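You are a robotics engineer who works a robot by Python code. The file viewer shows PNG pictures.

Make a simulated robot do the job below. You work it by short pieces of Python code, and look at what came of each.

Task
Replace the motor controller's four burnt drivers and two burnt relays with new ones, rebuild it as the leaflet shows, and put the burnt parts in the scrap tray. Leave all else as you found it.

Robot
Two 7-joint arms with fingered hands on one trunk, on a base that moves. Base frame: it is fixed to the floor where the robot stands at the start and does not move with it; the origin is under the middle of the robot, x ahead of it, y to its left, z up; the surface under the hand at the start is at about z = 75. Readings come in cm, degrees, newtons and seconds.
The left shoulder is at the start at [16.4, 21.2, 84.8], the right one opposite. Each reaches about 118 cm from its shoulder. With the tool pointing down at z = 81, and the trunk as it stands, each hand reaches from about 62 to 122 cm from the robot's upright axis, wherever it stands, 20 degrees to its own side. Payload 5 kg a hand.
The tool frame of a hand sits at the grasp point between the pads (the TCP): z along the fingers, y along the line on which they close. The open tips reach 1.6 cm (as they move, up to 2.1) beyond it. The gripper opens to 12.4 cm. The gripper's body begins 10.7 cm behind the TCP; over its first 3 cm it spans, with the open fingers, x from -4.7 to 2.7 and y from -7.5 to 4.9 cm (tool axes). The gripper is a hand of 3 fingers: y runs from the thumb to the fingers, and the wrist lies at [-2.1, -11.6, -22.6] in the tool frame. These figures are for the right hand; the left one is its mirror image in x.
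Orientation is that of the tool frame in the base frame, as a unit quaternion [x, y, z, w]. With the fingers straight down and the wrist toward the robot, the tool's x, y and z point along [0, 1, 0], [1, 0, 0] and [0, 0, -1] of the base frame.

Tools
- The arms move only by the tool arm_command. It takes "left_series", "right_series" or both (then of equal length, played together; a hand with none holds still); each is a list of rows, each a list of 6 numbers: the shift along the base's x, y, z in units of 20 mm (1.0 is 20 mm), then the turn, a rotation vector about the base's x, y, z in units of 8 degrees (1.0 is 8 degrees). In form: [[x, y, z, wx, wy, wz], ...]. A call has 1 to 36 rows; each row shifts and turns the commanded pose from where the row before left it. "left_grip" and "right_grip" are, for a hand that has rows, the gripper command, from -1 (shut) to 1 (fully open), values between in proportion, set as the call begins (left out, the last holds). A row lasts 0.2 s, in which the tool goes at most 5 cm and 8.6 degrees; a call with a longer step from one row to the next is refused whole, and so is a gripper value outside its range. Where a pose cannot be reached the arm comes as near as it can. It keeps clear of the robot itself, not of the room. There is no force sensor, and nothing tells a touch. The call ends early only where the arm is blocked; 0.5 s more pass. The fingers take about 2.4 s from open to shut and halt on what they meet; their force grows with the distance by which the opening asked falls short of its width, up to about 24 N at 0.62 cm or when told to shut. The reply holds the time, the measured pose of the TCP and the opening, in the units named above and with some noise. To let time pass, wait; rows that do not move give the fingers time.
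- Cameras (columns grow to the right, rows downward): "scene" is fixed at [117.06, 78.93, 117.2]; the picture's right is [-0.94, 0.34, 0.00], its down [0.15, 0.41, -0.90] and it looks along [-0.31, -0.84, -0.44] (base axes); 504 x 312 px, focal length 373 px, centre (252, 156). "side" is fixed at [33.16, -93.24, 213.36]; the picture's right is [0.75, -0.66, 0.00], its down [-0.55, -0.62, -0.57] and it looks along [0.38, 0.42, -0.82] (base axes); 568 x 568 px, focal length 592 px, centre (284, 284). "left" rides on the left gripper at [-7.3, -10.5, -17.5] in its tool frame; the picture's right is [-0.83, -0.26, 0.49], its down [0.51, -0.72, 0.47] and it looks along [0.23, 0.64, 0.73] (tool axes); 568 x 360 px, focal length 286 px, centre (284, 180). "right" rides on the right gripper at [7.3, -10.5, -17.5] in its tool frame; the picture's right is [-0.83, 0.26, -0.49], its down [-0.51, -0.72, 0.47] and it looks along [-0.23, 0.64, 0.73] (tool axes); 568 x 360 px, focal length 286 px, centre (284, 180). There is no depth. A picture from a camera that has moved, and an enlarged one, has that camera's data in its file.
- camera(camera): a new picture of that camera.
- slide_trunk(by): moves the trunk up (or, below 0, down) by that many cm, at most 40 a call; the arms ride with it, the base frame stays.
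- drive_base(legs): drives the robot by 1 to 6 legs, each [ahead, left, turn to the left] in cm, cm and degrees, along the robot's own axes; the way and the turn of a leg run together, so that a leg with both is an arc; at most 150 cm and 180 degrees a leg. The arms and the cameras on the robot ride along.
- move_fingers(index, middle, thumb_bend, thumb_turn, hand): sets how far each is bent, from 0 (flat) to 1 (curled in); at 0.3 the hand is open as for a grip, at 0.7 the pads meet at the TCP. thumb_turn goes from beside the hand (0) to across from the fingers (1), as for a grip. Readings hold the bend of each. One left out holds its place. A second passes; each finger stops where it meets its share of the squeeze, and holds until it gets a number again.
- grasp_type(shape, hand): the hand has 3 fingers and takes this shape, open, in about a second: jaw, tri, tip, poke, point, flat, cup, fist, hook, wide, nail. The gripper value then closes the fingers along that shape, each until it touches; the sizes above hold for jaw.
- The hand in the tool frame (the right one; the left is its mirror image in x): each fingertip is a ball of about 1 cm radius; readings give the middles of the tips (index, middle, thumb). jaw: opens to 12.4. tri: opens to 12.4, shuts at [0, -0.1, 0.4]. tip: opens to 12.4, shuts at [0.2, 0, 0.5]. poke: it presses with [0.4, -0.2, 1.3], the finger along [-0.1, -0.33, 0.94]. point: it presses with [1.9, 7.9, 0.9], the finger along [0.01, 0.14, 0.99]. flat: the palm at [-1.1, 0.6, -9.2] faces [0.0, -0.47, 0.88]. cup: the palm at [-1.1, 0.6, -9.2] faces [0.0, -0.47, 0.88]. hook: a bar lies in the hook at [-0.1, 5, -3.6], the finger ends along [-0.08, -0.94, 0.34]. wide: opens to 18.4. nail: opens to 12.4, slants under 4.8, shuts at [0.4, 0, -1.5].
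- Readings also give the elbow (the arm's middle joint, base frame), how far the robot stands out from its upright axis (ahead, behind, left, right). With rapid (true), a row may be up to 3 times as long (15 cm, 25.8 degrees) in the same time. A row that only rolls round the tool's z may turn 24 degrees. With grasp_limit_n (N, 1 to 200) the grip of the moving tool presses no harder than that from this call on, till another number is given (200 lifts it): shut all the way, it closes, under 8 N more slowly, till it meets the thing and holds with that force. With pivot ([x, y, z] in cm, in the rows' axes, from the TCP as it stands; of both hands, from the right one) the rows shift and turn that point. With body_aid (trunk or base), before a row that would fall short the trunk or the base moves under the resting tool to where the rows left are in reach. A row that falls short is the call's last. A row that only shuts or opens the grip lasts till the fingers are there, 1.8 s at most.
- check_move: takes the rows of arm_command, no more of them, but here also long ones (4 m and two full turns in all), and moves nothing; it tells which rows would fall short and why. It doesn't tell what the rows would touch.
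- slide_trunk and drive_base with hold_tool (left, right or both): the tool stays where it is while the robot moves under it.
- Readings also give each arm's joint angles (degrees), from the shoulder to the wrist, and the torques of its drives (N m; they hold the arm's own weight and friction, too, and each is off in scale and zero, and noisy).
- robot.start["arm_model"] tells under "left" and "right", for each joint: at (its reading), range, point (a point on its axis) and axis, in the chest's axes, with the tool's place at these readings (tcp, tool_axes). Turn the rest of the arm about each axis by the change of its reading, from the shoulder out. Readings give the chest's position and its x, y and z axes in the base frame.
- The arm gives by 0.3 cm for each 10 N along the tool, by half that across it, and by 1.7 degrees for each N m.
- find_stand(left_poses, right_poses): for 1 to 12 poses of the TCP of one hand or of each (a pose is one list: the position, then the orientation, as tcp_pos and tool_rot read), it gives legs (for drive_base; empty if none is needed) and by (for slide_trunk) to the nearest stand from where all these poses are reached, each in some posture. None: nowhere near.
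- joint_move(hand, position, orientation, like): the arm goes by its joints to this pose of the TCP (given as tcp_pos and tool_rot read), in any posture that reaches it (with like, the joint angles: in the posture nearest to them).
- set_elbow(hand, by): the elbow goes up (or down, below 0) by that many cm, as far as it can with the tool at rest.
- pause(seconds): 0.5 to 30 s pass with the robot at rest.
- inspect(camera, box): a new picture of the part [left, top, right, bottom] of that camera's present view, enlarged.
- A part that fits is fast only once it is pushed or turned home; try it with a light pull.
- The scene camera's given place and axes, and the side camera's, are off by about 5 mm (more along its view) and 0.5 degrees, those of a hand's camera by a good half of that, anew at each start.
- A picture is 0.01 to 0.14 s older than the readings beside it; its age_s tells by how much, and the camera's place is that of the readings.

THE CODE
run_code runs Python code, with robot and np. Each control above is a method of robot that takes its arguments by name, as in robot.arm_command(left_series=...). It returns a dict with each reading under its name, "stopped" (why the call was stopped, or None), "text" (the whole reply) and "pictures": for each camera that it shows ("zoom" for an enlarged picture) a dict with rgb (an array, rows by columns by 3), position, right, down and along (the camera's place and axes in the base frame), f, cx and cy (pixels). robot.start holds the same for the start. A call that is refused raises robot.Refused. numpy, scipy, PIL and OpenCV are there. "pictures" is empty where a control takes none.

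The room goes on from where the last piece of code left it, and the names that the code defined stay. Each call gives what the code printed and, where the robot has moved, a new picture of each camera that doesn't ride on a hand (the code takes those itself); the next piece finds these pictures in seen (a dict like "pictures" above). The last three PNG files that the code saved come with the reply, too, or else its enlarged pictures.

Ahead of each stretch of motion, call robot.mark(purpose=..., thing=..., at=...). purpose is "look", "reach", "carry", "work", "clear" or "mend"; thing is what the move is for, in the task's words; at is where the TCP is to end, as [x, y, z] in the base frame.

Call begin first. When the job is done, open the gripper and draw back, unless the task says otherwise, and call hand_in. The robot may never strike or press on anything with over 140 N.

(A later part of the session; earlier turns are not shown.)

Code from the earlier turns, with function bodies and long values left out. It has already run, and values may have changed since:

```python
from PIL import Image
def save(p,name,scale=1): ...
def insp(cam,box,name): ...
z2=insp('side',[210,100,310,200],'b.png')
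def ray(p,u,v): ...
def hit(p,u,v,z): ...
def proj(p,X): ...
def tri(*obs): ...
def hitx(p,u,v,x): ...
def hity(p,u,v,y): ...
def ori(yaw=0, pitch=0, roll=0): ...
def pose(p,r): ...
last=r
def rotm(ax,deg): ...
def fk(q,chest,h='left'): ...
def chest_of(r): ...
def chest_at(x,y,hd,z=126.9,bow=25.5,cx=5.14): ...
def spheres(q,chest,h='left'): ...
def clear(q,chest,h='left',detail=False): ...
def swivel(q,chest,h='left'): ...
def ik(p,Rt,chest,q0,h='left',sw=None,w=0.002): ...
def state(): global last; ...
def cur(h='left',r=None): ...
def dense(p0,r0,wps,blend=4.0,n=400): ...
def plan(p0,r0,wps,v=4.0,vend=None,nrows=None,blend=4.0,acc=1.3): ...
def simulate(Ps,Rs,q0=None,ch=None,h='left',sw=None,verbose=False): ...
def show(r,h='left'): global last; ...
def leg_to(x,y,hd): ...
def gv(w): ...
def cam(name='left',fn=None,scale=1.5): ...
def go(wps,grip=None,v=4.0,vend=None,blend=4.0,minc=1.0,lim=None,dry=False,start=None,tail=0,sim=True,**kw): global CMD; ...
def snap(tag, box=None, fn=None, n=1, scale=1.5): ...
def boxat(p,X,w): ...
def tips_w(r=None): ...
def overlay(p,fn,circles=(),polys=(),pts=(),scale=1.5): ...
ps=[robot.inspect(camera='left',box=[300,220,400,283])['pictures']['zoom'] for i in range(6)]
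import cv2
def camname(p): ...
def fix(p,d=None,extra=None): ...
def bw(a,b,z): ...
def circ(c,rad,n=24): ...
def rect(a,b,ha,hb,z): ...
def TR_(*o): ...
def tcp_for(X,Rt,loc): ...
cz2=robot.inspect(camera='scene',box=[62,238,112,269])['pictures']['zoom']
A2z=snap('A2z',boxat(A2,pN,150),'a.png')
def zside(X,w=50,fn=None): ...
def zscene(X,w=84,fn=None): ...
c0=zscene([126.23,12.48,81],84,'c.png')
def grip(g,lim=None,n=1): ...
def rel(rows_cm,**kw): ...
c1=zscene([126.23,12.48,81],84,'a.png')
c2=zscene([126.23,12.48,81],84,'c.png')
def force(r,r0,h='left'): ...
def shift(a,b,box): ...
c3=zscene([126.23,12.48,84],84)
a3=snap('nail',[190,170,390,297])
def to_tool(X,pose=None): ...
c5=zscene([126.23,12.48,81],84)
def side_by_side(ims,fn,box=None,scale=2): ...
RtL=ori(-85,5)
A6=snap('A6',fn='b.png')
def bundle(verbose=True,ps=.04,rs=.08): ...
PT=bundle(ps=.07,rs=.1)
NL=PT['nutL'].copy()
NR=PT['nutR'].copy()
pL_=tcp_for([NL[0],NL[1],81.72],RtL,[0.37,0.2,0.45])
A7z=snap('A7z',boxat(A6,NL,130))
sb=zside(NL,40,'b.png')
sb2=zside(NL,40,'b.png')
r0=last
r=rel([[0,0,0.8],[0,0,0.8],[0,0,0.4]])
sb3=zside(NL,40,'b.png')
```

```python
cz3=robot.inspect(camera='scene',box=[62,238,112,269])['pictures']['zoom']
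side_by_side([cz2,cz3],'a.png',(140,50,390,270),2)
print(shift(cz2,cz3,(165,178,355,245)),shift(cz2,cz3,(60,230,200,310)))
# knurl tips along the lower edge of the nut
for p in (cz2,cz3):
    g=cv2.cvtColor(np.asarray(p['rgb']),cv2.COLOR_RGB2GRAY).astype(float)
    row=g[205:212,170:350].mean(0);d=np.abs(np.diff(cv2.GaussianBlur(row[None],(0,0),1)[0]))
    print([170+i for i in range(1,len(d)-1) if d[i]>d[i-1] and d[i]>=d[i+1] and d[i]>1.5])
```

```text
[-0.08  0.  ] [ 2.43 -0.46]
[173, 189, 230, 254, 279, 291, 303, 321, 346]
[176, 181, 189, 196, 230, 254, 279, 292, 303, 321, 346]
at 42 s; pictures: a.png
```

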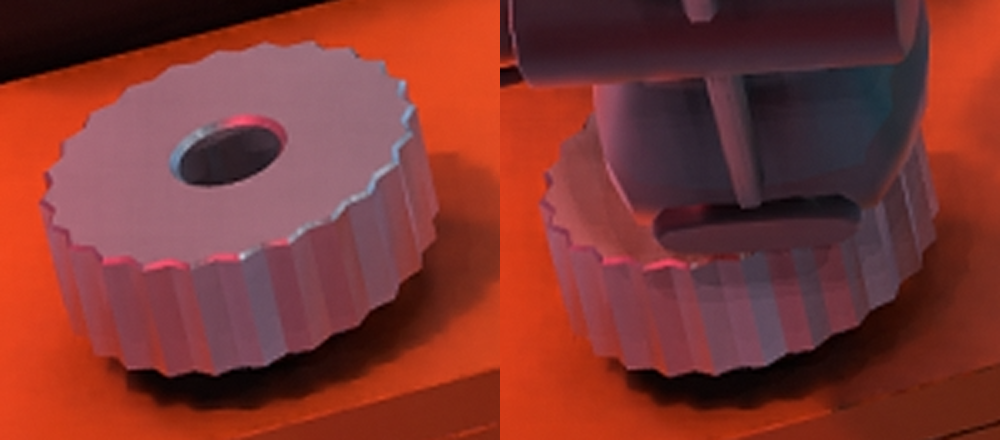

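```python
ch=chest_of(last)
for nm,N_,pit in (('L',NL,5),('L',NL,0),('R',NR,0)):
    for sw in (12,28):
        out=[];q=np.array(last['left_joint angles'])
        for yw in range(-130,31,10):
            Rt=ori(yw,pit);p=tcp_for([N_[0],N_[1],81.85],Rt,[0.37,0.0,0.45]);q,e=ik(p,Rt,ch,q,sw=sw);c=clear(q,ch,detail=True)[0]
            out.append('%d:%.1f %s/%s%s'%(yw,c[0],c[1][:4],c[2],' X' if e>.1 else ''))
        print(nm,pit,sw,' | '.join(out))
```

```text
L 5 12 -130:2.8 wall/wrist X | -120:3.2 wall/wrist X | -110:4.4 book/fore19 | -100:5.5 book/fore15 | -90:4.3 book/cam | -80:1.8 book/cam | -70:-0.3 book/cam | -60:-1.6 book/cam | -50:-1.7 book/cam | -40:0.6 book/cam | -30:1.1 book/wrist | -20:0.4 book/wrist | -10:0.4 book/wrist | 0:1.5 book/wrist | 10:2.6 book/hand | 20:3.8 book/fore15 | 30:3.8 book/fore15
L 5 28 -130:2.8 wall/wrist X | -120:3.2 wall/wrist X | -110:5.0 lamp/wrist | -100:6.0 lamp/wrist | -90:4.3 book/cam | -80:1.8 book/cam | -70:-0.3 book/cam | -60:-1.6 book/cam | -50:-1.7 book/cam | -40:0.6 book/cam | -30:1.1 book/wrist | -20:0.2 book/wrist | -10:0.2 book/wrist | 0:1.2 book/wrist | 10:2.6 book/hand | 20:4.1 book/hand | 30:4.6 moni/wrist
L 0 12 -130:2.8 wall/wrist | -120:3.8 lamp/wrist | -110:4.5 lamp/wrist | -100:5.6 lamp/wrist | -90:3.8 book/cam | -80:1.9 book/cam | -70:0.5 book/cam | -60:-0.4 book/cam | -50:0.0 book/cam | -40:1.8 book/cam | -30:2.9 book/wrist | -20:2.1 book/wrist | -10:2.0 book/wrist | 0:2.6 book/wrist | 10:3.6 book/hand | 20:4.5 book/fore5 | 30:4.7 book/fore15
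L 0 28 -130:2.7 wall/wrist | -120:3.8 lamp/wrist | -110:4.5 lamp/wrist | -100:5.5 lamp/wrist | -90:3.8 book/cam | -80:1.9 book/cam | -70:0.5 book/cam | -60:-0.4 book/cam | -50:0.0 book/cam | -40:1.8 book/cam | -30:2.9 book/wrist | -20:2.0 book/wrist | -10:1.8 book/wrist | 0:2.4 book/wrist | 10:3.6 book/wrist | 20:4.6 book/hand | 30:5.9 book/hand
R 0 12 -130:-1.6 moni/elbow X | -120:-0.3 lamp/hand | -110:0.8 lamp/hand | -100:2.0 lamp/hand | -90:3.4 lamp/hand | -80:4.8 lamp/hand | -70:5.3 book/fore15 | -60:4.4 moni/cam | -50:3.7 moni/cam | -40:3.9 moni/cam | -30:4.2 moni/fore5 | -20:2.4 moni/fore5 | -10:0.9 moni/fore5 | 0:-0.5 moni/fore9 | 10:-1.8 moni/fore9 | 20:-2.5 moni/fore15 | 30:-4.4 moni/fore15
R 0 28 -130:-2.1 moni/elbow X | -120:-0.3 lamp/hand | -110:0.8 lamp/hand | -100:2.0 lamp/hand | -90:3.4 lamp/hand | -80:4.8 lamp/hand | -70:5.3 lamp/hand | -60:4.4 moni/cam | -50:3.7 moni/cam | -40:3.9 moni/cam | -30:4.1 moni/fore5 | -20:2.4 moni/fore5 | -10:0.8 moni/fore9 | 0:-0.8 moni/fore9 | 10:-1.8 moni/fore9 | 20:-3.6 moni/fore15 | 30:-5.2 moni/fore15
at 42 s; pictures: none, as the robot has not moved
```

```python
def nutpose(N_,yw,pit,zc,loc=(0.37,-0.05,0.45)):
    Rt=ori(yw,pit);return (tcp_for([N_[0],N_[1],zc],Rt,loc),Rt)
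robot.mark(purpose='reach',thing="motor controller's left nut",at=nutpose(NL,-112,3,81.8)[0].tolist())
r=go([nutpose(NL,-108,3,83.7,(0.37,0.1,0.45)),nutpose(NL,-112,3,81.82,(0.37,0.1,0.45))],grip=gv(2.9),v=2.5,vend=0.3,blend=0.8)
print(tips_w()-NL)
a=snap('B1',boxat(A6,NL,130),'a.png');sb4=zside(NL,40,'b.png');c10=zscene(NL,70,'c.png')
```

```text
plan 8 rows; min clearance ((3.6, 'lamp2', 'wrist'), 6, 0.0) ik err 0.0 q end [ 102.   44.  -96.   30.  137.  -88. -114.]
t 44.5 stopped None | tcp [124.35  31.37  82.31] yaw -111.8 z [-0.02 -0.05 -1.  ] | w 2.7 q [100.9, 43.7, -93.6, 30.1, 134.3, -88.5, -113.8] sw 11 [(4.5, 'book', 'fore19'), (4.6, 'lamp2', 'wrist')]
   tips [[-0.87, 2.33, 0.48], [1.53, 2.22, 0.44], [0.02, -2.56, 0.33]] tq [40.61, 6.57, 8.37, -0.26, 1.3, -0.54, 0.18] base [31.99, 5.92, -18.1] chest [36.38, 4.71, 126.52]
[[-1.97 -1.59 -0.09]
 [ 0.3  -2.38 -0.06]
 [ 0.67  2.62 -0.19]]
at 45 s; pictures: scene, side, a.png, b.png, c.png
```

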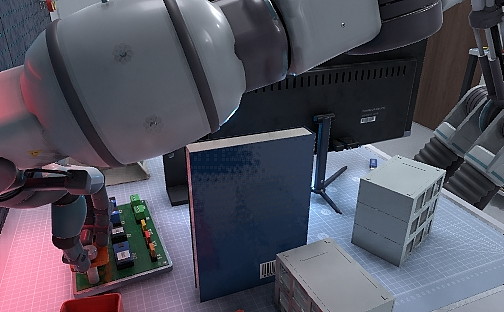

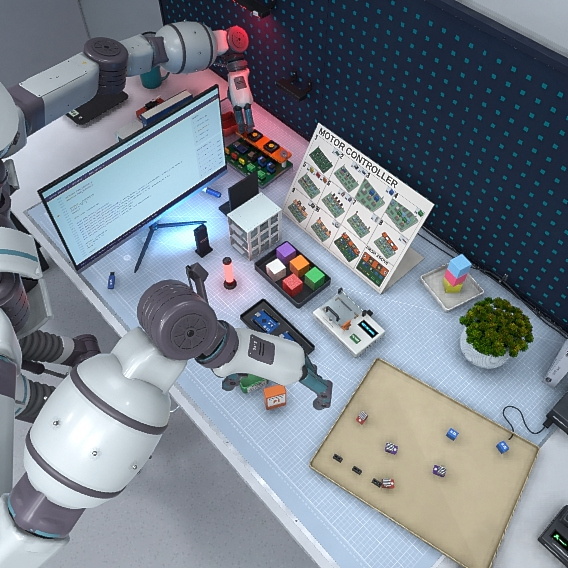

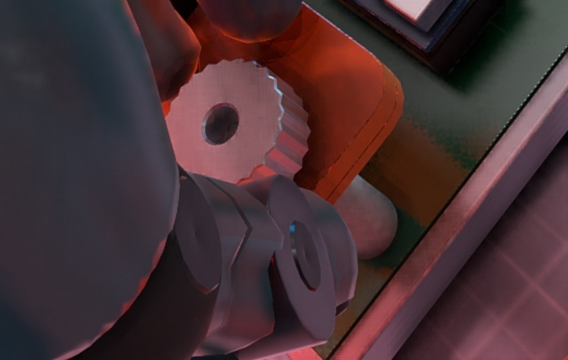

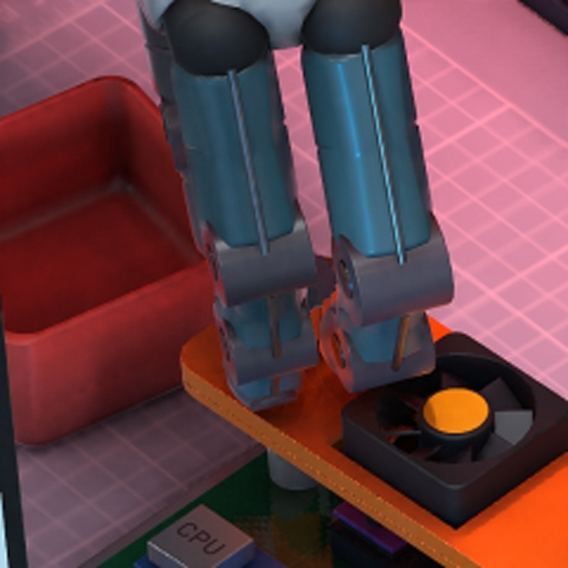

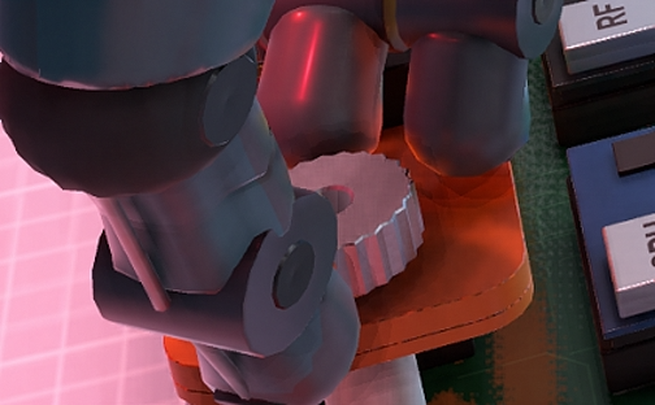

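```python
robot.mark(purpose='work',thing="motor controller's left nut",at=nutpose(NL,-89,3,81.8)[0].tolist())
r=grip(-1,lim=14,n=3);r0=last;print(tips_w()-NL)
a0=snap('B2',boxat(A6,NL,100));c0_=robot.inspect(camera='scene',box=[62,238,112,269])['pictures']['zoom']
pv=(np.array([NL[0],NL[1],cur()[0][2]])-cur()[0]).tolist();print(pv)
r=rel([[0,0,0,0,0,a_] for a_ in (3,5.5,6,5.5,3)],pivot=pv);print(tips_w()-NL,force(r,r0))
a1=snap('B3',boxat(A6,NL,100));c1_=robot.inspect(camera='scene',box=[62,238,112,269])['pictures']['zoom']
side_by_side([a0,a1],'a.png',scale=1);side_by_side([c0_,c1_],'c.png',scale=1);sb4=zside(NL,40,'b.png')
```

```text
t 46.0 stopped None | tcp [124.36  31.34  82.29] yaw -112.0 z [-0.02 -0.05 -1.  ] | w 1.49 q [100.9, 43.5, -93.6, 29.6, 134.3, -88.8, -114.0] sw 11 [(4.5, 'book', 'fore19'), (4.6, 'lamp2', 'wrist')]
   tips [[-0.91, 1.44, 0.4], [1.63, 1.68, 0.53], [-0.03, -1.99, 0.32]] tq [42.02, 7.54, 8.74, 0.94, 0.87, -0.43, 0.26] base [32.0, 5.92, -18.1] chest [36.39, 4.69, 126.51]
[[-1.68 -0.77 -0.08]
 [ 0.59 -1.95 -0.2 ]
 [ 0.43  2.08 -0.17]]
[0.2837948903242875, -0.23967233814488154, 0.0]
t 47.4 stopped None | tcp [124.07  31.37  82.23] yaw -89.1 z [-0.01 -0.04 -1.  ] | w 1.58 q [100.2, 54.5, -93.9, 49.5, 136.0, -67.6, -91.1] sw 12 [(3.8, 'book', 'cam'), (7.6, 'lamp2', 'wrist')]
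   tips [[-0.96, 1.26, 0.48], [1.59, 1.79, 0.53], [0.24, -1.88, 0.24]] tq [38.27, 7.85, 13.59, -0.52, 1.28, 0.67, 0.08] base [31.99, 5.92, -18.1] chest [36.32, 4.74, 126.79]
[[-1.52 -1.03 -0.23]
 [ 1.04 -1.52 -0.27]
 [-0.37  2.14 -0.14]] [ 4.27 -1.25 -0.58]
at 47 s; pictures: scene, side, a.png, c.png, b.png
```

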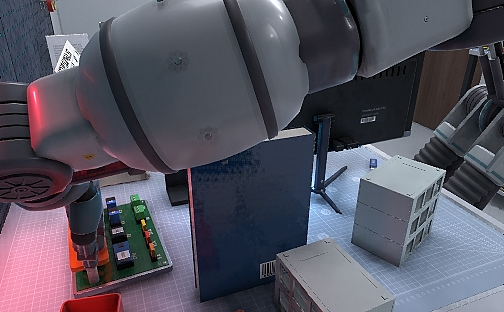

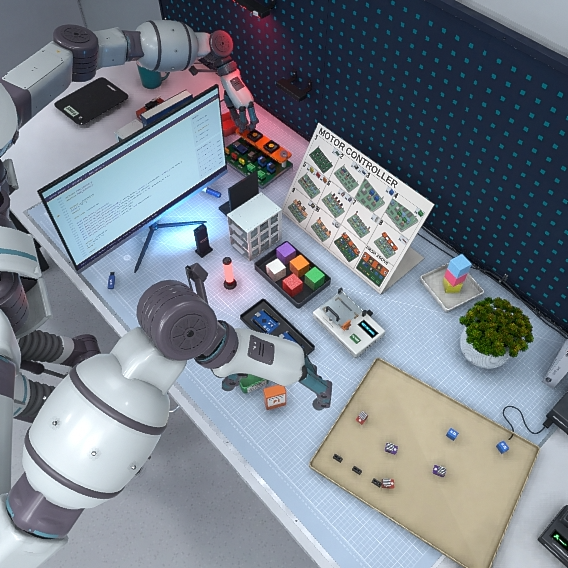

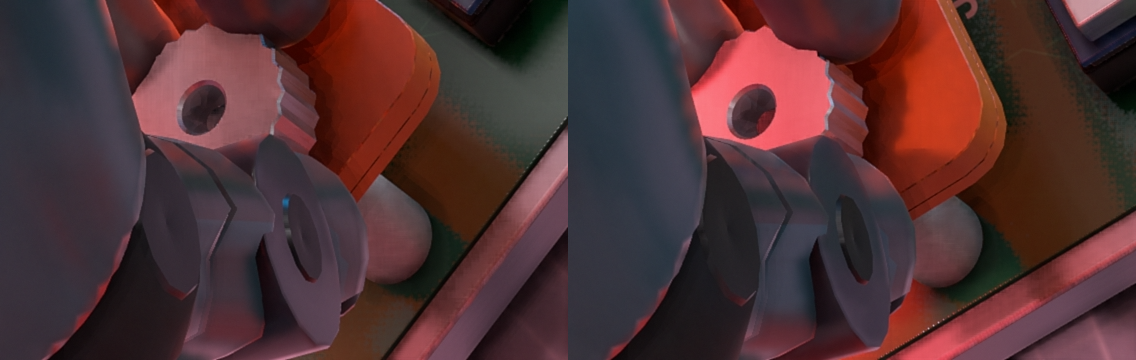

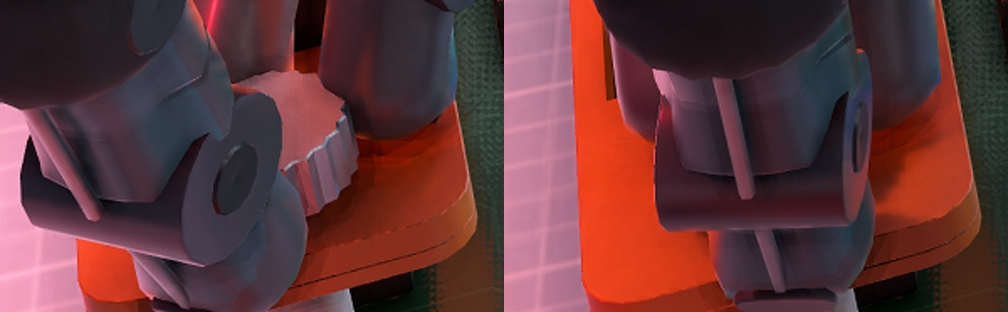

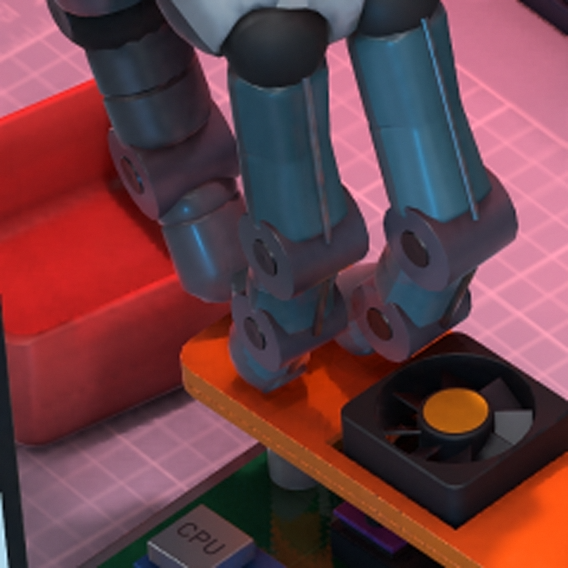

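```python
def rectify(p,c,half,res=100,yaw=0):
    n=int(2*half*res);g=(np.arange(n)-n/2+.5)/res;U,V=np.meshgrid(g,g)
    Rz=rotm([0,0,1],yaw);X=np.array(c,float)+(-V)[...,None]*Rz[:,0]+(-U)[...,None]*Rz[:,1]   # picture up = +x, left = +y
    d=X-np.array(p['position']);a=d@np.array(p['along'])
    mu=(p['cx']+p['f']*(d@np.array(p['right']))/a-.5).astype(np.float32);mv=(p['cy']+p['f']*(d@np.array(p['down']))/a-.5).astype(np.float32)
    return cv2.remap(np.asarray(p['rgb']),mu,mv,cv2.INTER_CUBIC)
ims=[rectify(fix(p),NL,1.7,130) for p in (A7z,a0,a1)]
Image.fromarray(np.hstack(ims)).save('a.png')
def enh(im):
    g=cv2.cvtColor(im,cv2.COLOR_RGB2GRAY).astype(np.float32);h=cv2.GaussianBlur(g,(0,0),1.0)-cv2.GaussianBlur(g,(0,0),5);return np.clip(128+h*25,0,255).astype(np.uint8)
Image.fromarray(np.hstack([enh(i) for i in ims])).save('b.png')
```

```text
at 47 s; pictures: a.png, b.png
```

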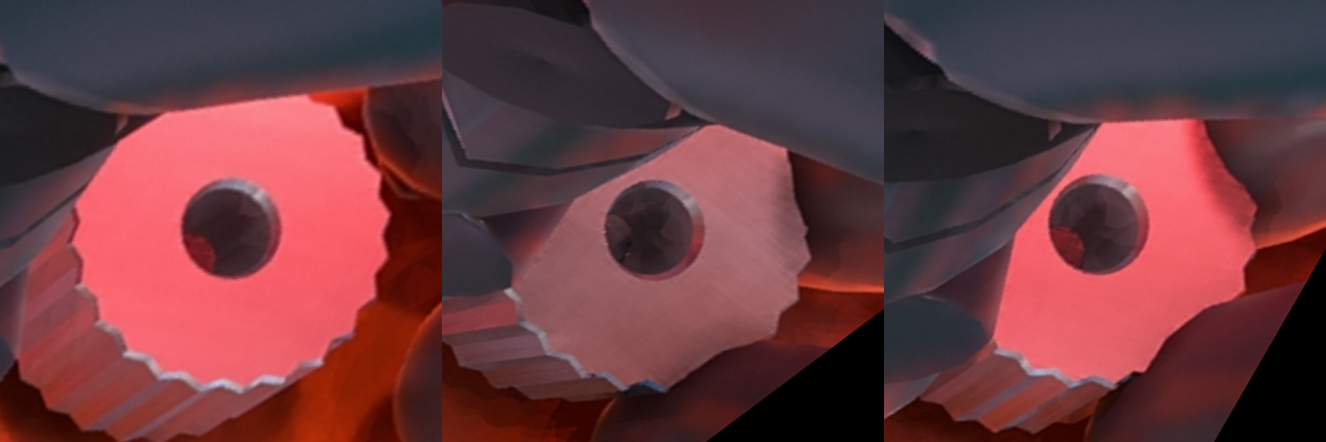

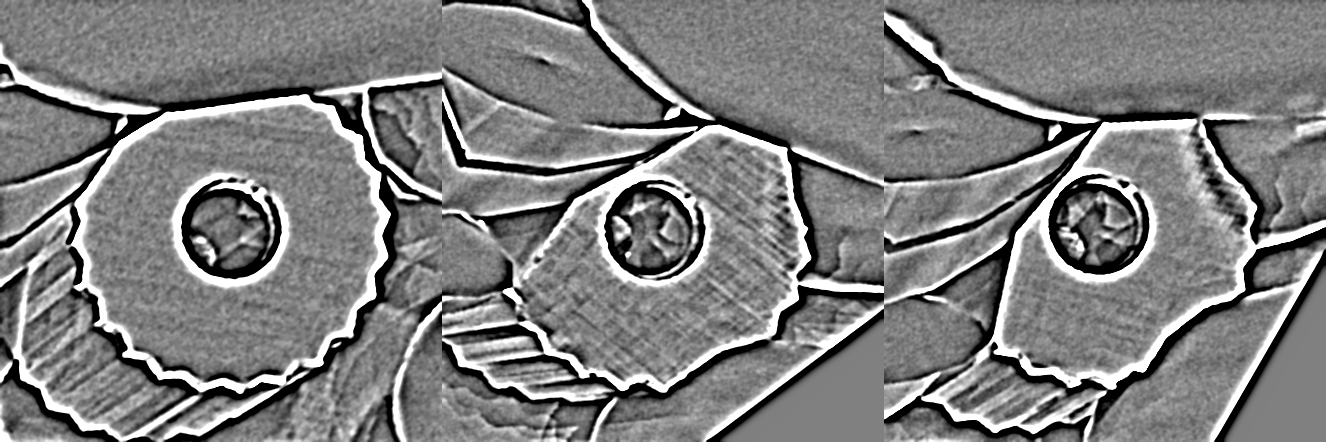

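```python
e3=snap('B4',boxat(A6,NR,60))
def teeth(p,c,r0=1.1,r1=1.26,angs=None):
    im=rectify(fix(p),c,1.7,130);return im
ims=[rectify(fix(p),NR,1.7,130) for p in (ps[0],A2z,a3,e3)]
Image.fromarray(np.hstack(ims)).save('a.png')
c5b=zscene([126.23,12.48,81],84);side_by_side([c0,c1,c2,c3 if False else c5],'b.png',(190,90,310,190),3)
```

```text
at 47 s; pictures: a.png, b.png
```

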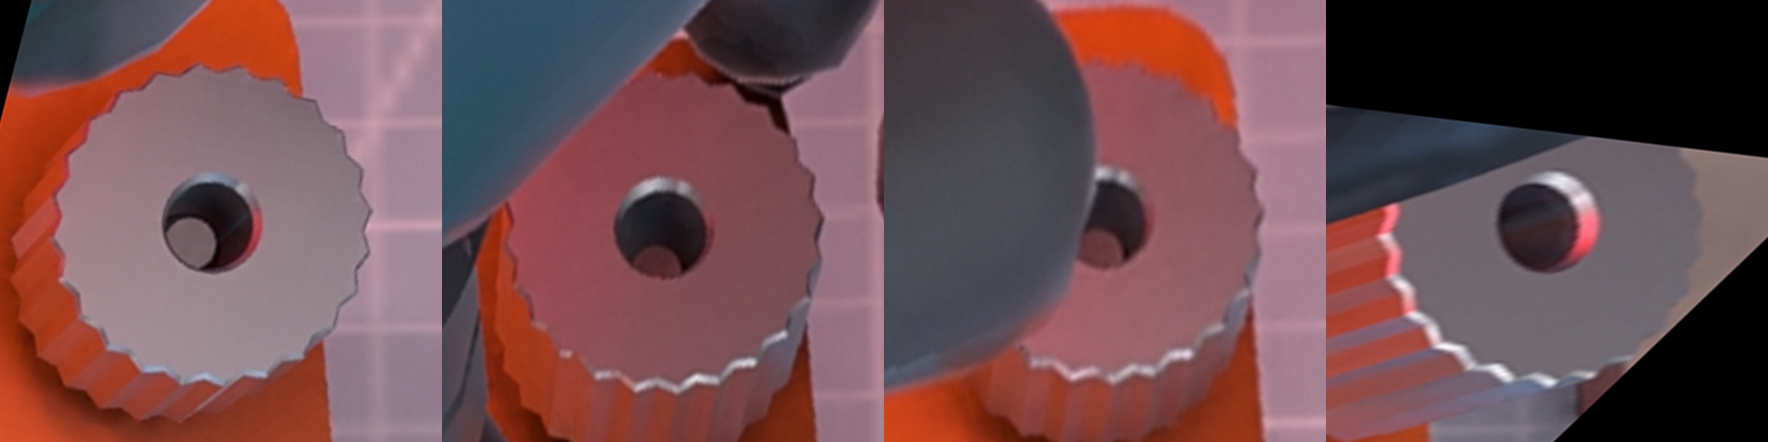

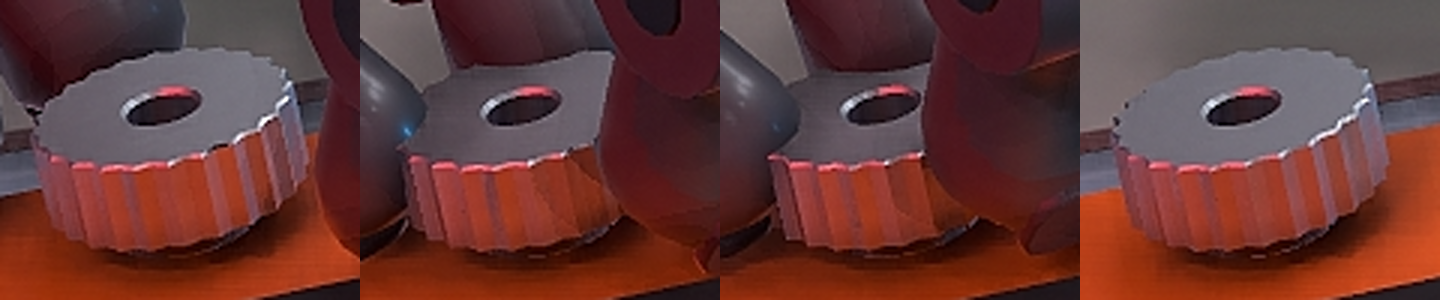

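```python
p,Rt=cur();T=tips_w();pv=((T[0]+T[1])/2-p).tolist();ax=Rt.apply([1,0,0])*-3.0
r=rel([[0,0,0,*(ax/2)],[0,0,0,*(ax/2)]],pivot=pv,left_grip=-1,grasp_limit_n=24);print(tips_w()-NL);r0=last
G_nutL=(cur(),np.array(last['left_fingertips']))
a1=snap('B5',boxat(A6,NL,100))
r=rel([[0,0,0.25],[0,0,0.25]]);print(tips_w()-NL,force(r,r0))
a2=snap('B6',boxat(A6,NL,100));side_by_side([a1,a2],'a.png',scale=1);sb5=zside(NL,40,'b.png')
```

```text
t 48.2 stopped None | tcp [124.12  31.33  82.22] yaw -89.3 z [-0.   -0.11 -0.99] | w 1.47 q [100.3, 54.5, -94.8, 47.9, 141.0, -68.5, -94.6] sw 13 [(4.3, 'book', 'cam'), (7.9, 'lamp2', 'wrist')]
   tips [[-0.97, 1.33, 0.58], [1.48, 1.76, 0.5], [0.09, -1.77, 0.24]] tq [38.73, 6.3, 13.46, 0.28, 1.69, 0.86, 0.18] base [32.0, 5.92, -18.1] chest [36.38, 4.68, 126.62]
[[-1.48 -1.17 -0.26]
 [ 0.98 -1.56 -0.14]
 [-0.46  1.97 -0.25]]
t 48.8 stopped None | tcp [124.15  31.37  82.22] yaw -89.3 z [-0.   -0.1  -0.99] | w 1.41 q [100.5, 54.7, -94.8, 48.3, 140.7, -68.5, -94.3] sw 13 [(4.3, 'book', 'cam'), (7.9, 'lamp2', 'wrist')]
   tips [[-0.97, 1.33, 0.58], [1.48, 1.76, 0.5], [0.09, -1.77, 0.24]] tq [42.23, 8.01, 16.1, -0.23, 2.26, 0.47, 0.29] base [32.0, 5.92, -18.1] chest [36.51, 4.61, 126.48]
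[[-1.45 -1.12 -0.26]
 [ 1.01 -1.51 -0.15]
 [-0.43  2.01 -0.24]] [-0.89  1.27  6.26]
at 49 s; pictures: scene, side, a.png, b.png
```

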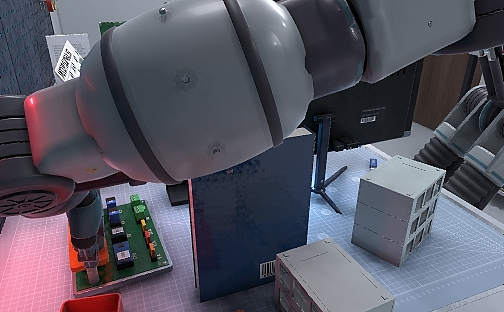

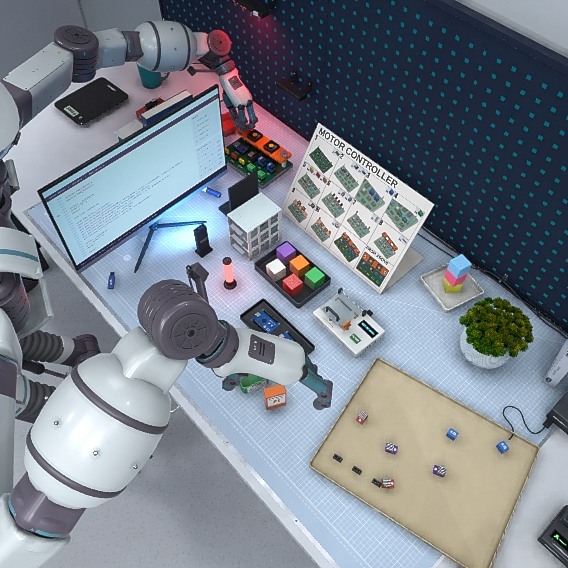

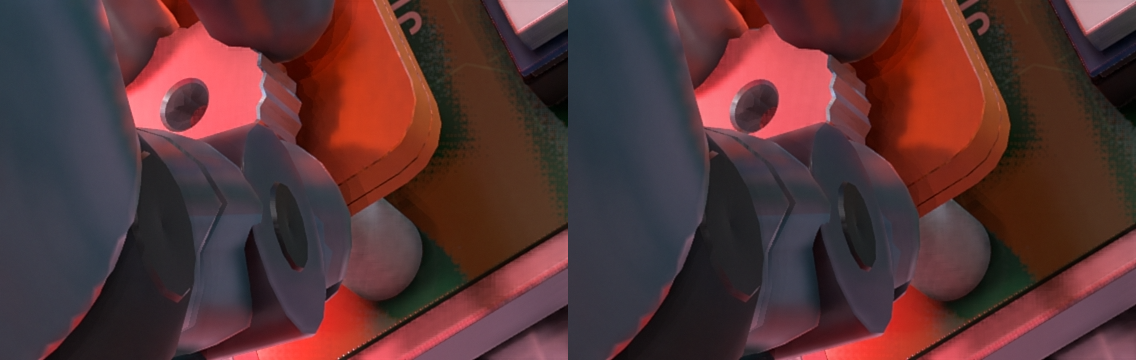

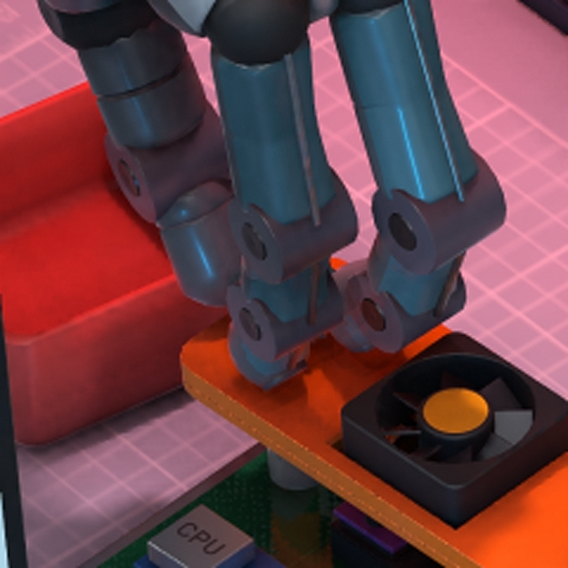

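```python
r=rel([[0,0,0.2],[0,0,0.2]]);print(tips_w()-NL,force(r,r0))
a3_=snap('B7',boxat(A6,NL,100));side_by_side([a2,a3_],'a.png',scale=1);sb6=zside(NL,40,'b.png')
```

```text
t 49.6 stopped None | tcp [124.2   31.27  82.26] yaw -89.4 z [-0.01 -0.1  -0.99] | w 1.41 q [100.6, 54.8, -94.7, 48.5, 140.4, -68.6, -94.0] sw 12 [(4.3, 'book', 'cam'), (7.7, 'lamp2', 'wrist')]
   tips [[-0.97, 1.33, 0.58], [1.48, 1.76, 0.5], [0.09, -1.77, 0.24]] tq [47.16, 8.72, 20.05, -0.96, 3.0, 0.27, 0.27] base [32.0, 5.92, -18.1] chest [36.46, 4.66, 126.63]
[[-1.4  -1.22 -0.22]
 [ 1.05 -1.62 -0.11]
 [-0.37  1.91 -0.2 ]] [-0.62  2.1  13.62]
at 50 s; pictures: scene, side, a.png, b.png
```

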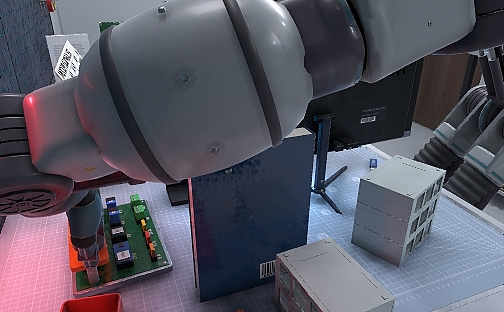

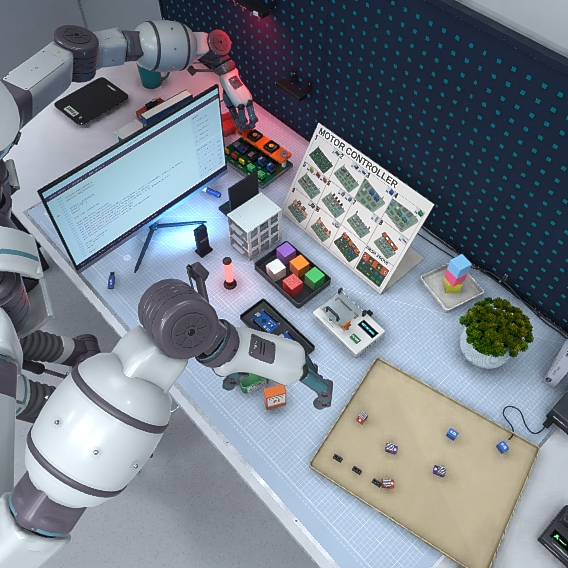

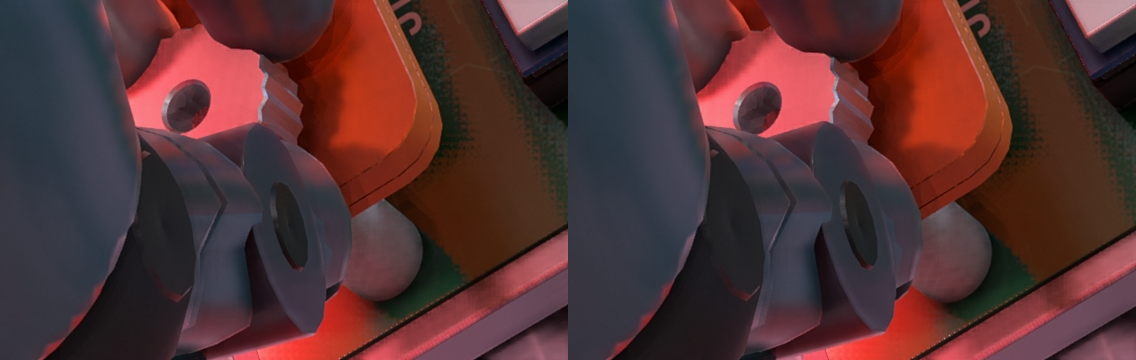

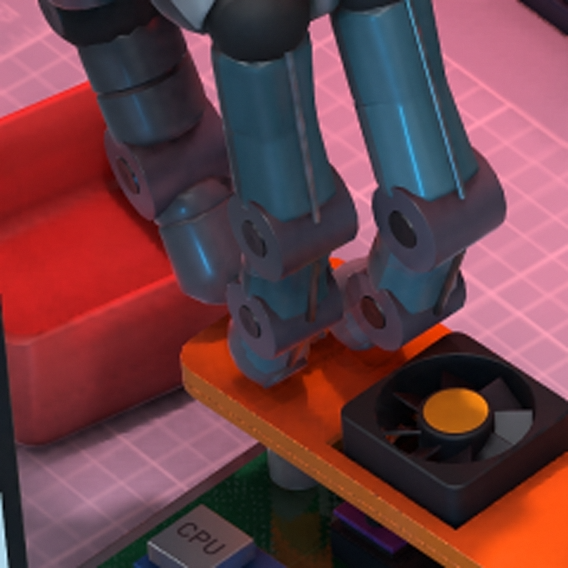

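```python
r=rel([[0,0,0.2],[0,0,0.2]]);print(tips_w()-NL,force(r,r0))
a4_=snap('B8',boxat(A6,NL,100));side_by_side([a3_,a4_],'a.png',scale=1);sb7=zside(NL,40,'b.png')
```

```text
t 50.4 stopped None | tcp [123.98  31.21  83.43] yaw -89.1 z [-0.01 -0.11 -0.99] | w 1.05 q [101.1, 55.2, -94.4, 49.2, 140.3, -68.7, -93.2] sw 12 [(4.3, 'book', 'cam'), (7.1, 'lamp2', 'wrist')]
   tips [[-0.8, 0.59, 0.28], [1.6, 1.57, 0.51], [-0.7, -0.83, 0.05]] tq [40.46, 8.25, 14.9, -2.28, 1.17, 1.55, -0.31] base [31.99, 5.91, -18.1] chest [36.34, 4.65, 126.62]
[[-1.46 -0.52  1.18]
 [ 0.96 -1.48  1.04]
 [-1.38  0.92  1.25]] [3.45 3.16 1.23]
at 50 s; pictures: scene, side, a.png, b.png
```

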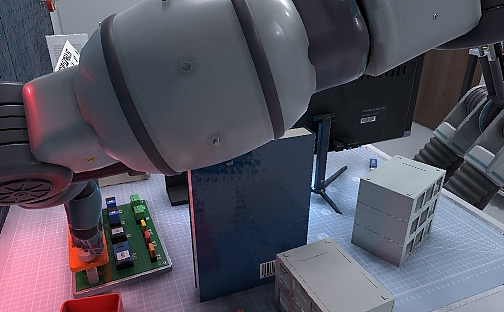

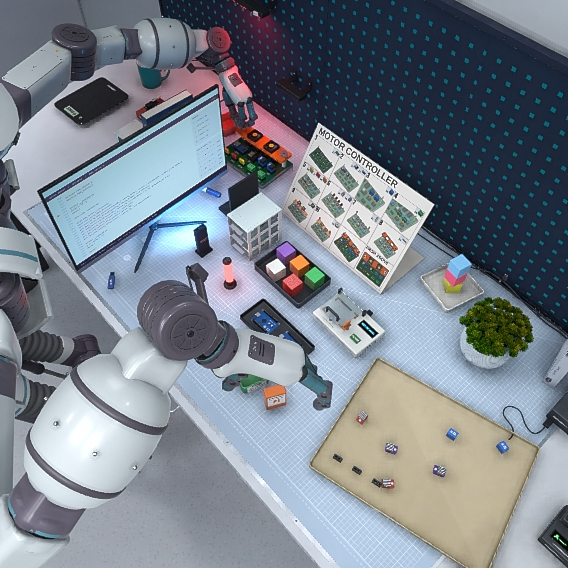

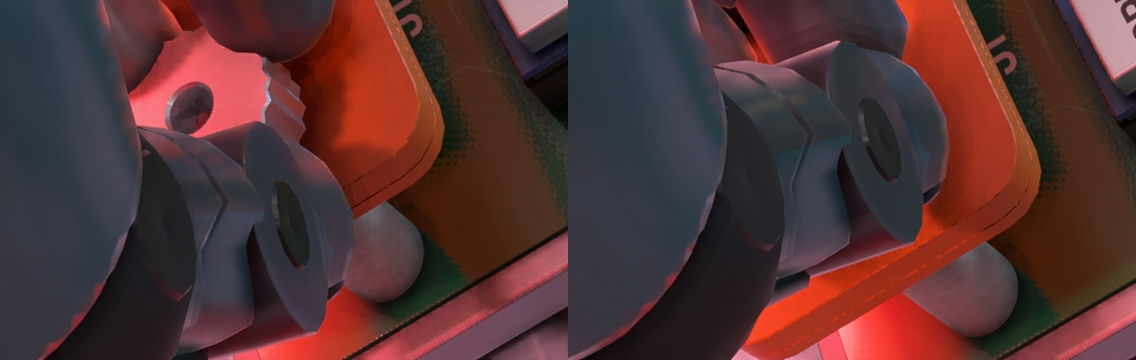

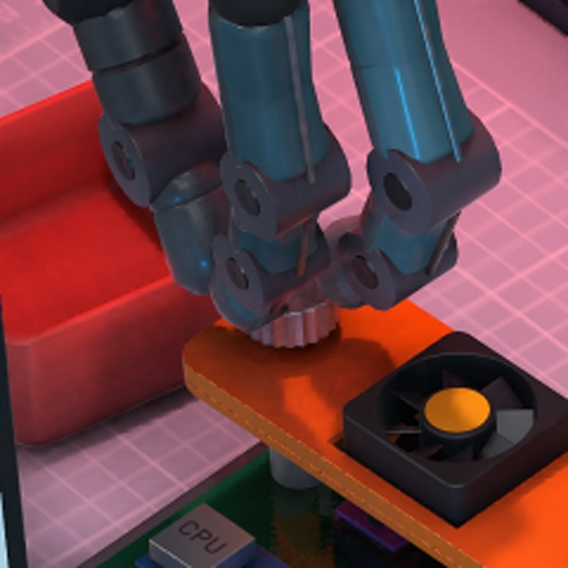

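```python
cz4=robot.inspect(camera='scene',box=[62,238,112,269])['pictures']['zoom']
side_by_side([cz2,cz4],'a.png',(60,20,504,312),1.5)
side_by_side([sb3,sb7],'b.png',(170,270,400,520),3)
print('nut',shift(sb3,sb7,(240,315,345,360)),'fan',shift(sb3,sb7,(360,360,550,510)),'cpu',shift(sb3,sb7,(140,490,260,568)),'spacer',shift(sb3,sb7,(255,450,335,510)),'bin',shift(sb3,sb7,(0,300,170,460)))
```

```text
nut [ 3.23 -1.47] fan [ 1.69 -0.94] cpu [ 1.51 -1.67] spacer [ 0.63 -1.85] bin [ 0.09 -0.06]
at 50 s; pictures: a.png, b.png
```

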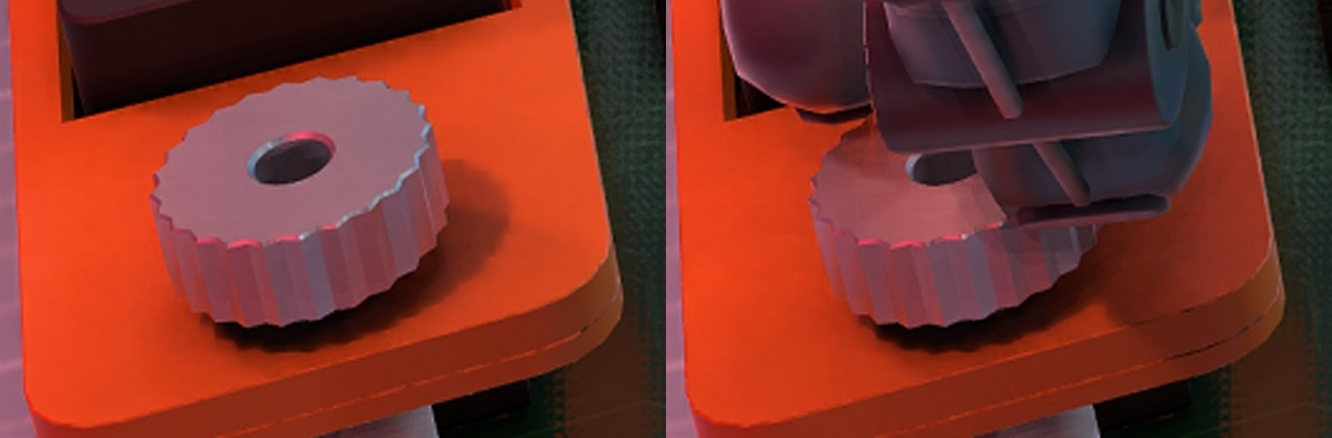

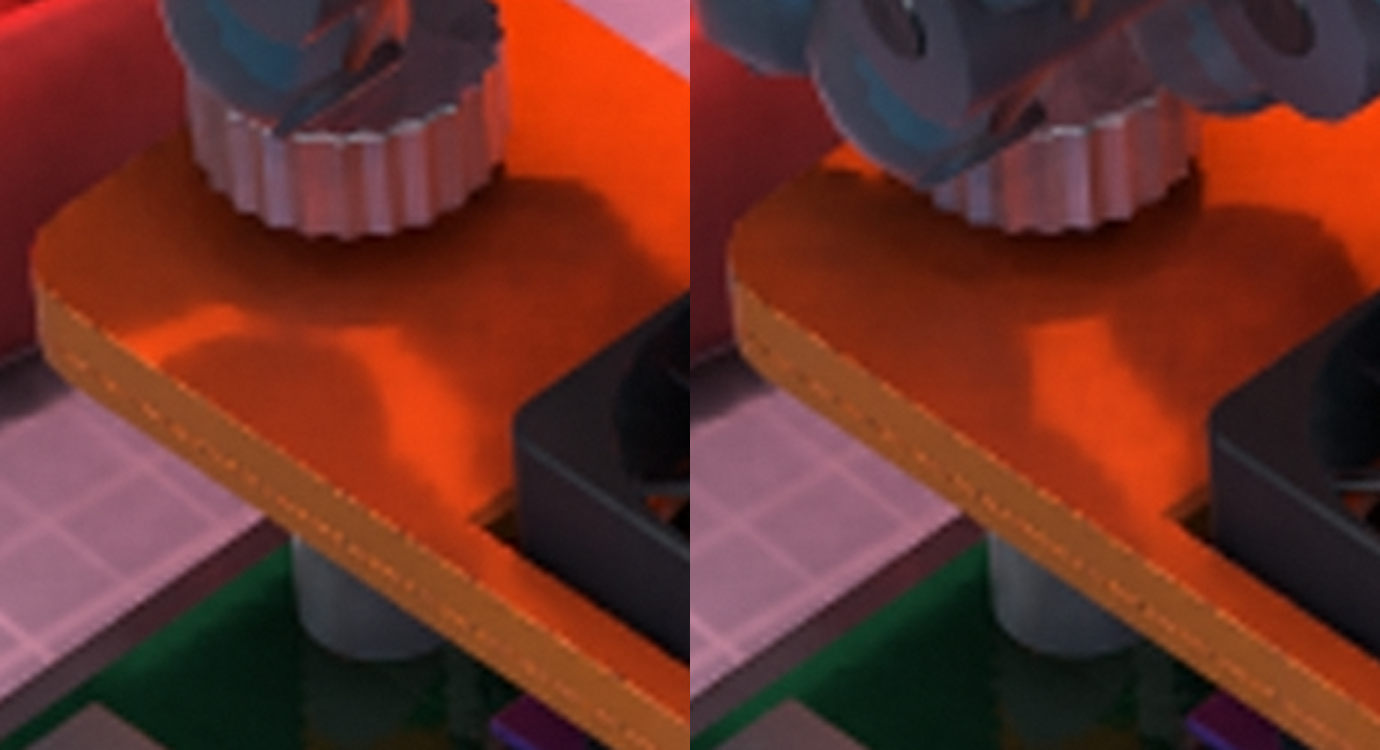

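```python
for nm,p_ in (('sb',sb),('sb2',sb2),('sb4',sb4),('sb5',sb5),('sb6',sb6),('sb7',sb7)):
    print(nm,'fan',shift(sb3,p_,(400,380,550,510)),'cpu',shift(sb3,p_,(140,490,260,568)),'spacer',shift(sb3,p_,(255,450,335,510)))
zz2=robot.inspect(camera='side',box=[210,100,310,200])['pictures']['zoom']
for nm,bx in dict(termR=(255,385,335,465),fuse=(110,295,210,385),nutR=(385,275,450,335),K2=(315,350,385,425),desk=(200,480,280,540)).items():print(nm,shift(z2,zz2,bx))
ims=[rectify(fix(p),NL+[0,0,-1.0],1.7,130) for p in (cz2,cz3,cz4)]
Image.fromarray(np.hstack(ims)).save('a.png')
ims=[rectify(fix(p),NL,1.7,130) for p in (a1,a2,a3_)]
Image.fromarray(np.hstack(ims)).save('b.png')
```

```text
sb fan [-0.01 -0.03] cpu [-0.03 -0.03] spacer [ 0.2  -0.27]
sb2 fan [0.01 0.08] cpu [ 0.02 -0.  ] spacer [ 0.04 -0.08]
sb4 fan [0.09 0.15] cpu [ 0.06 -0.02] spacer [-0.14 -0.01]
sb5 fan [0.17 0.26] cpu [-0.03 -0.11] spacer [ 0.03 -0.15]
sb6 fan [0.13 0.24] cpu [ 0.03 -0.11] spacer [ 0.13 -0.13]
sb7 fan [ 1.67 -0.45] cpu [ 1.51 -1.67] spacer [ 0.63 -1.85]
termR [-0.06 -0.25]
fuse [ 0.08 -0.66]
nutR [-0.49  0.66]
K2 [-0.03  0.32]
desk [-0.11 -0.05]
at 50 s; pictures: a.png, b.png
```

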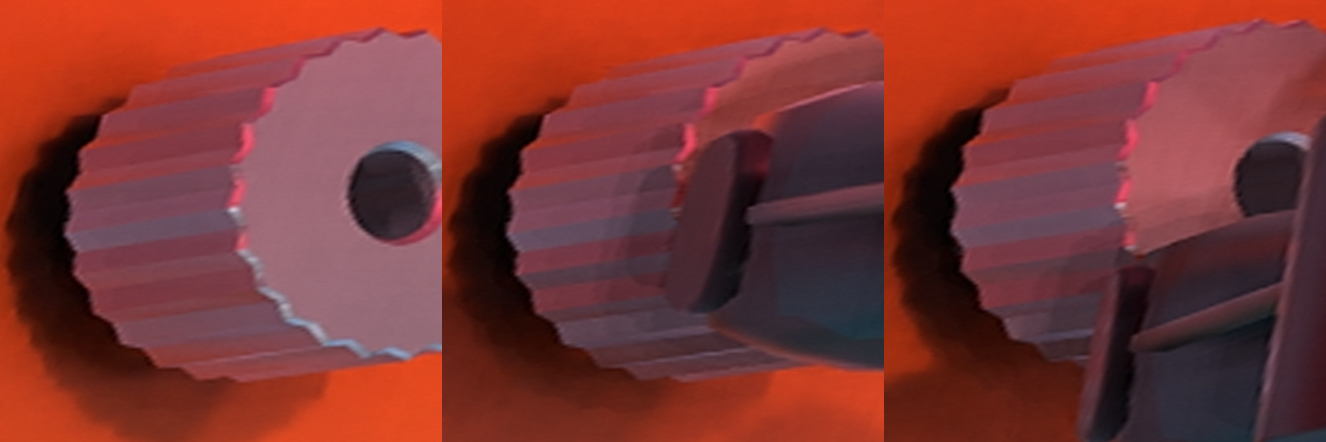

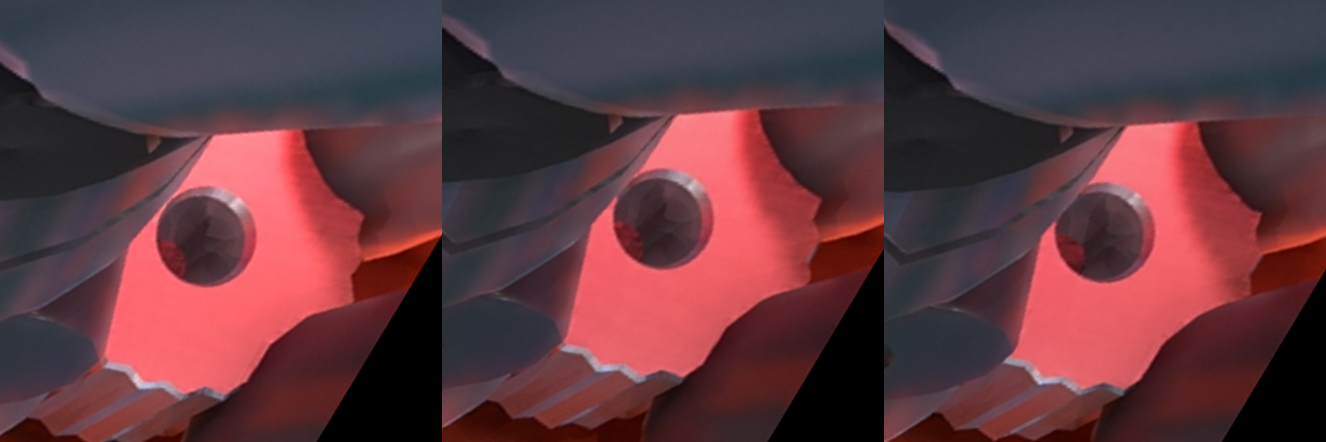

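```python
NL=NL+[0.06,-0.01,0]
robot.mark(purpose='reach',thing="motor controller's left nut",at=nutpose(NL,-114,4,81.8)[0].tolist())
r=grip(gv(2.9))
r=go([nutpose(NL,-110,4,83.0,(0.37,0.1,0.45)),nutpose(NL,-114,4,81.76,(0.37,0.1,0.45))],v=2.5,vend=0.3,blend=0.8)
print(tips_w()-NL)
b0_=snap('C0',boxat(A6,NL,95));cz5=robot.inspect(camera='scene',box=[62,238,112,269])['pictures']['zoom']
side_by_side([cz2,cz5],'a.png',(60,20,504,312),1.5)
Image.fromarray(np.hstack([rectify(fix(p),NL,1.7,130) for p in (a0,b0_)])).save('b.png')
```

```text
t 51.4 stopped None | tcp [124.21  31.28  83.55] yaw -89.0 z [ 0.   -0.11 -0.99] | w 2.7 q [101.1, 55.1, -94.4, 48.9, 140.3, -68.7, -93.4] sw 12 [(4.4, 'book', 'cam'), (7.1, 'lamp2', 'wrist')]
   tips [[-0.77, 2.42, 0.5], [1.6, 2.44, 0.54], [0.03, -2.59, 0.4]] tq [37.31, 6.76, 12.89, 0.2, 1.29, -0.37, 0.08] base [32.0, 5.92, -18.1] chest [36.35, 4.65, 126.61]
plan 7 rows; min clearance ((3.9, 'lamp2', 'wrist'), 5, 0.0) ik err 0.0 q end [ 101.   41.  -96.   24.  137.  -92. -118.]
t 53.3 stopped None | tcp [124.44  31.35  82.29] yaw -114.3 z [-0.03 -0.06 -1.  ] | w 2.7 q [100.6, 41.0, -93.3, 24.4, 134.6, -92.3, -117.8] sw 11 [(4.1, 'book', 'fore19'), (4.6, 'lamp2', 'wrist')]
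   tips [[-0.77, 2.42, 0.5], [1.6, 2.32, 0.36], [-0.01, -2.51, 0.45]] tq [41.0, 5.24, 6.93, -0.41, 1.17, -0.72, 0.06] base [31.99, 5.92, -18.1] chest [36.34, 4.68, 126.61]
[[-1.97 -1.66 -0.09]
 [ 0.23 -2.53  0.05]
 [ 0.74  2.52 -0.37]]
at 53 s; pictures: scene, side, a.png, b.png
```

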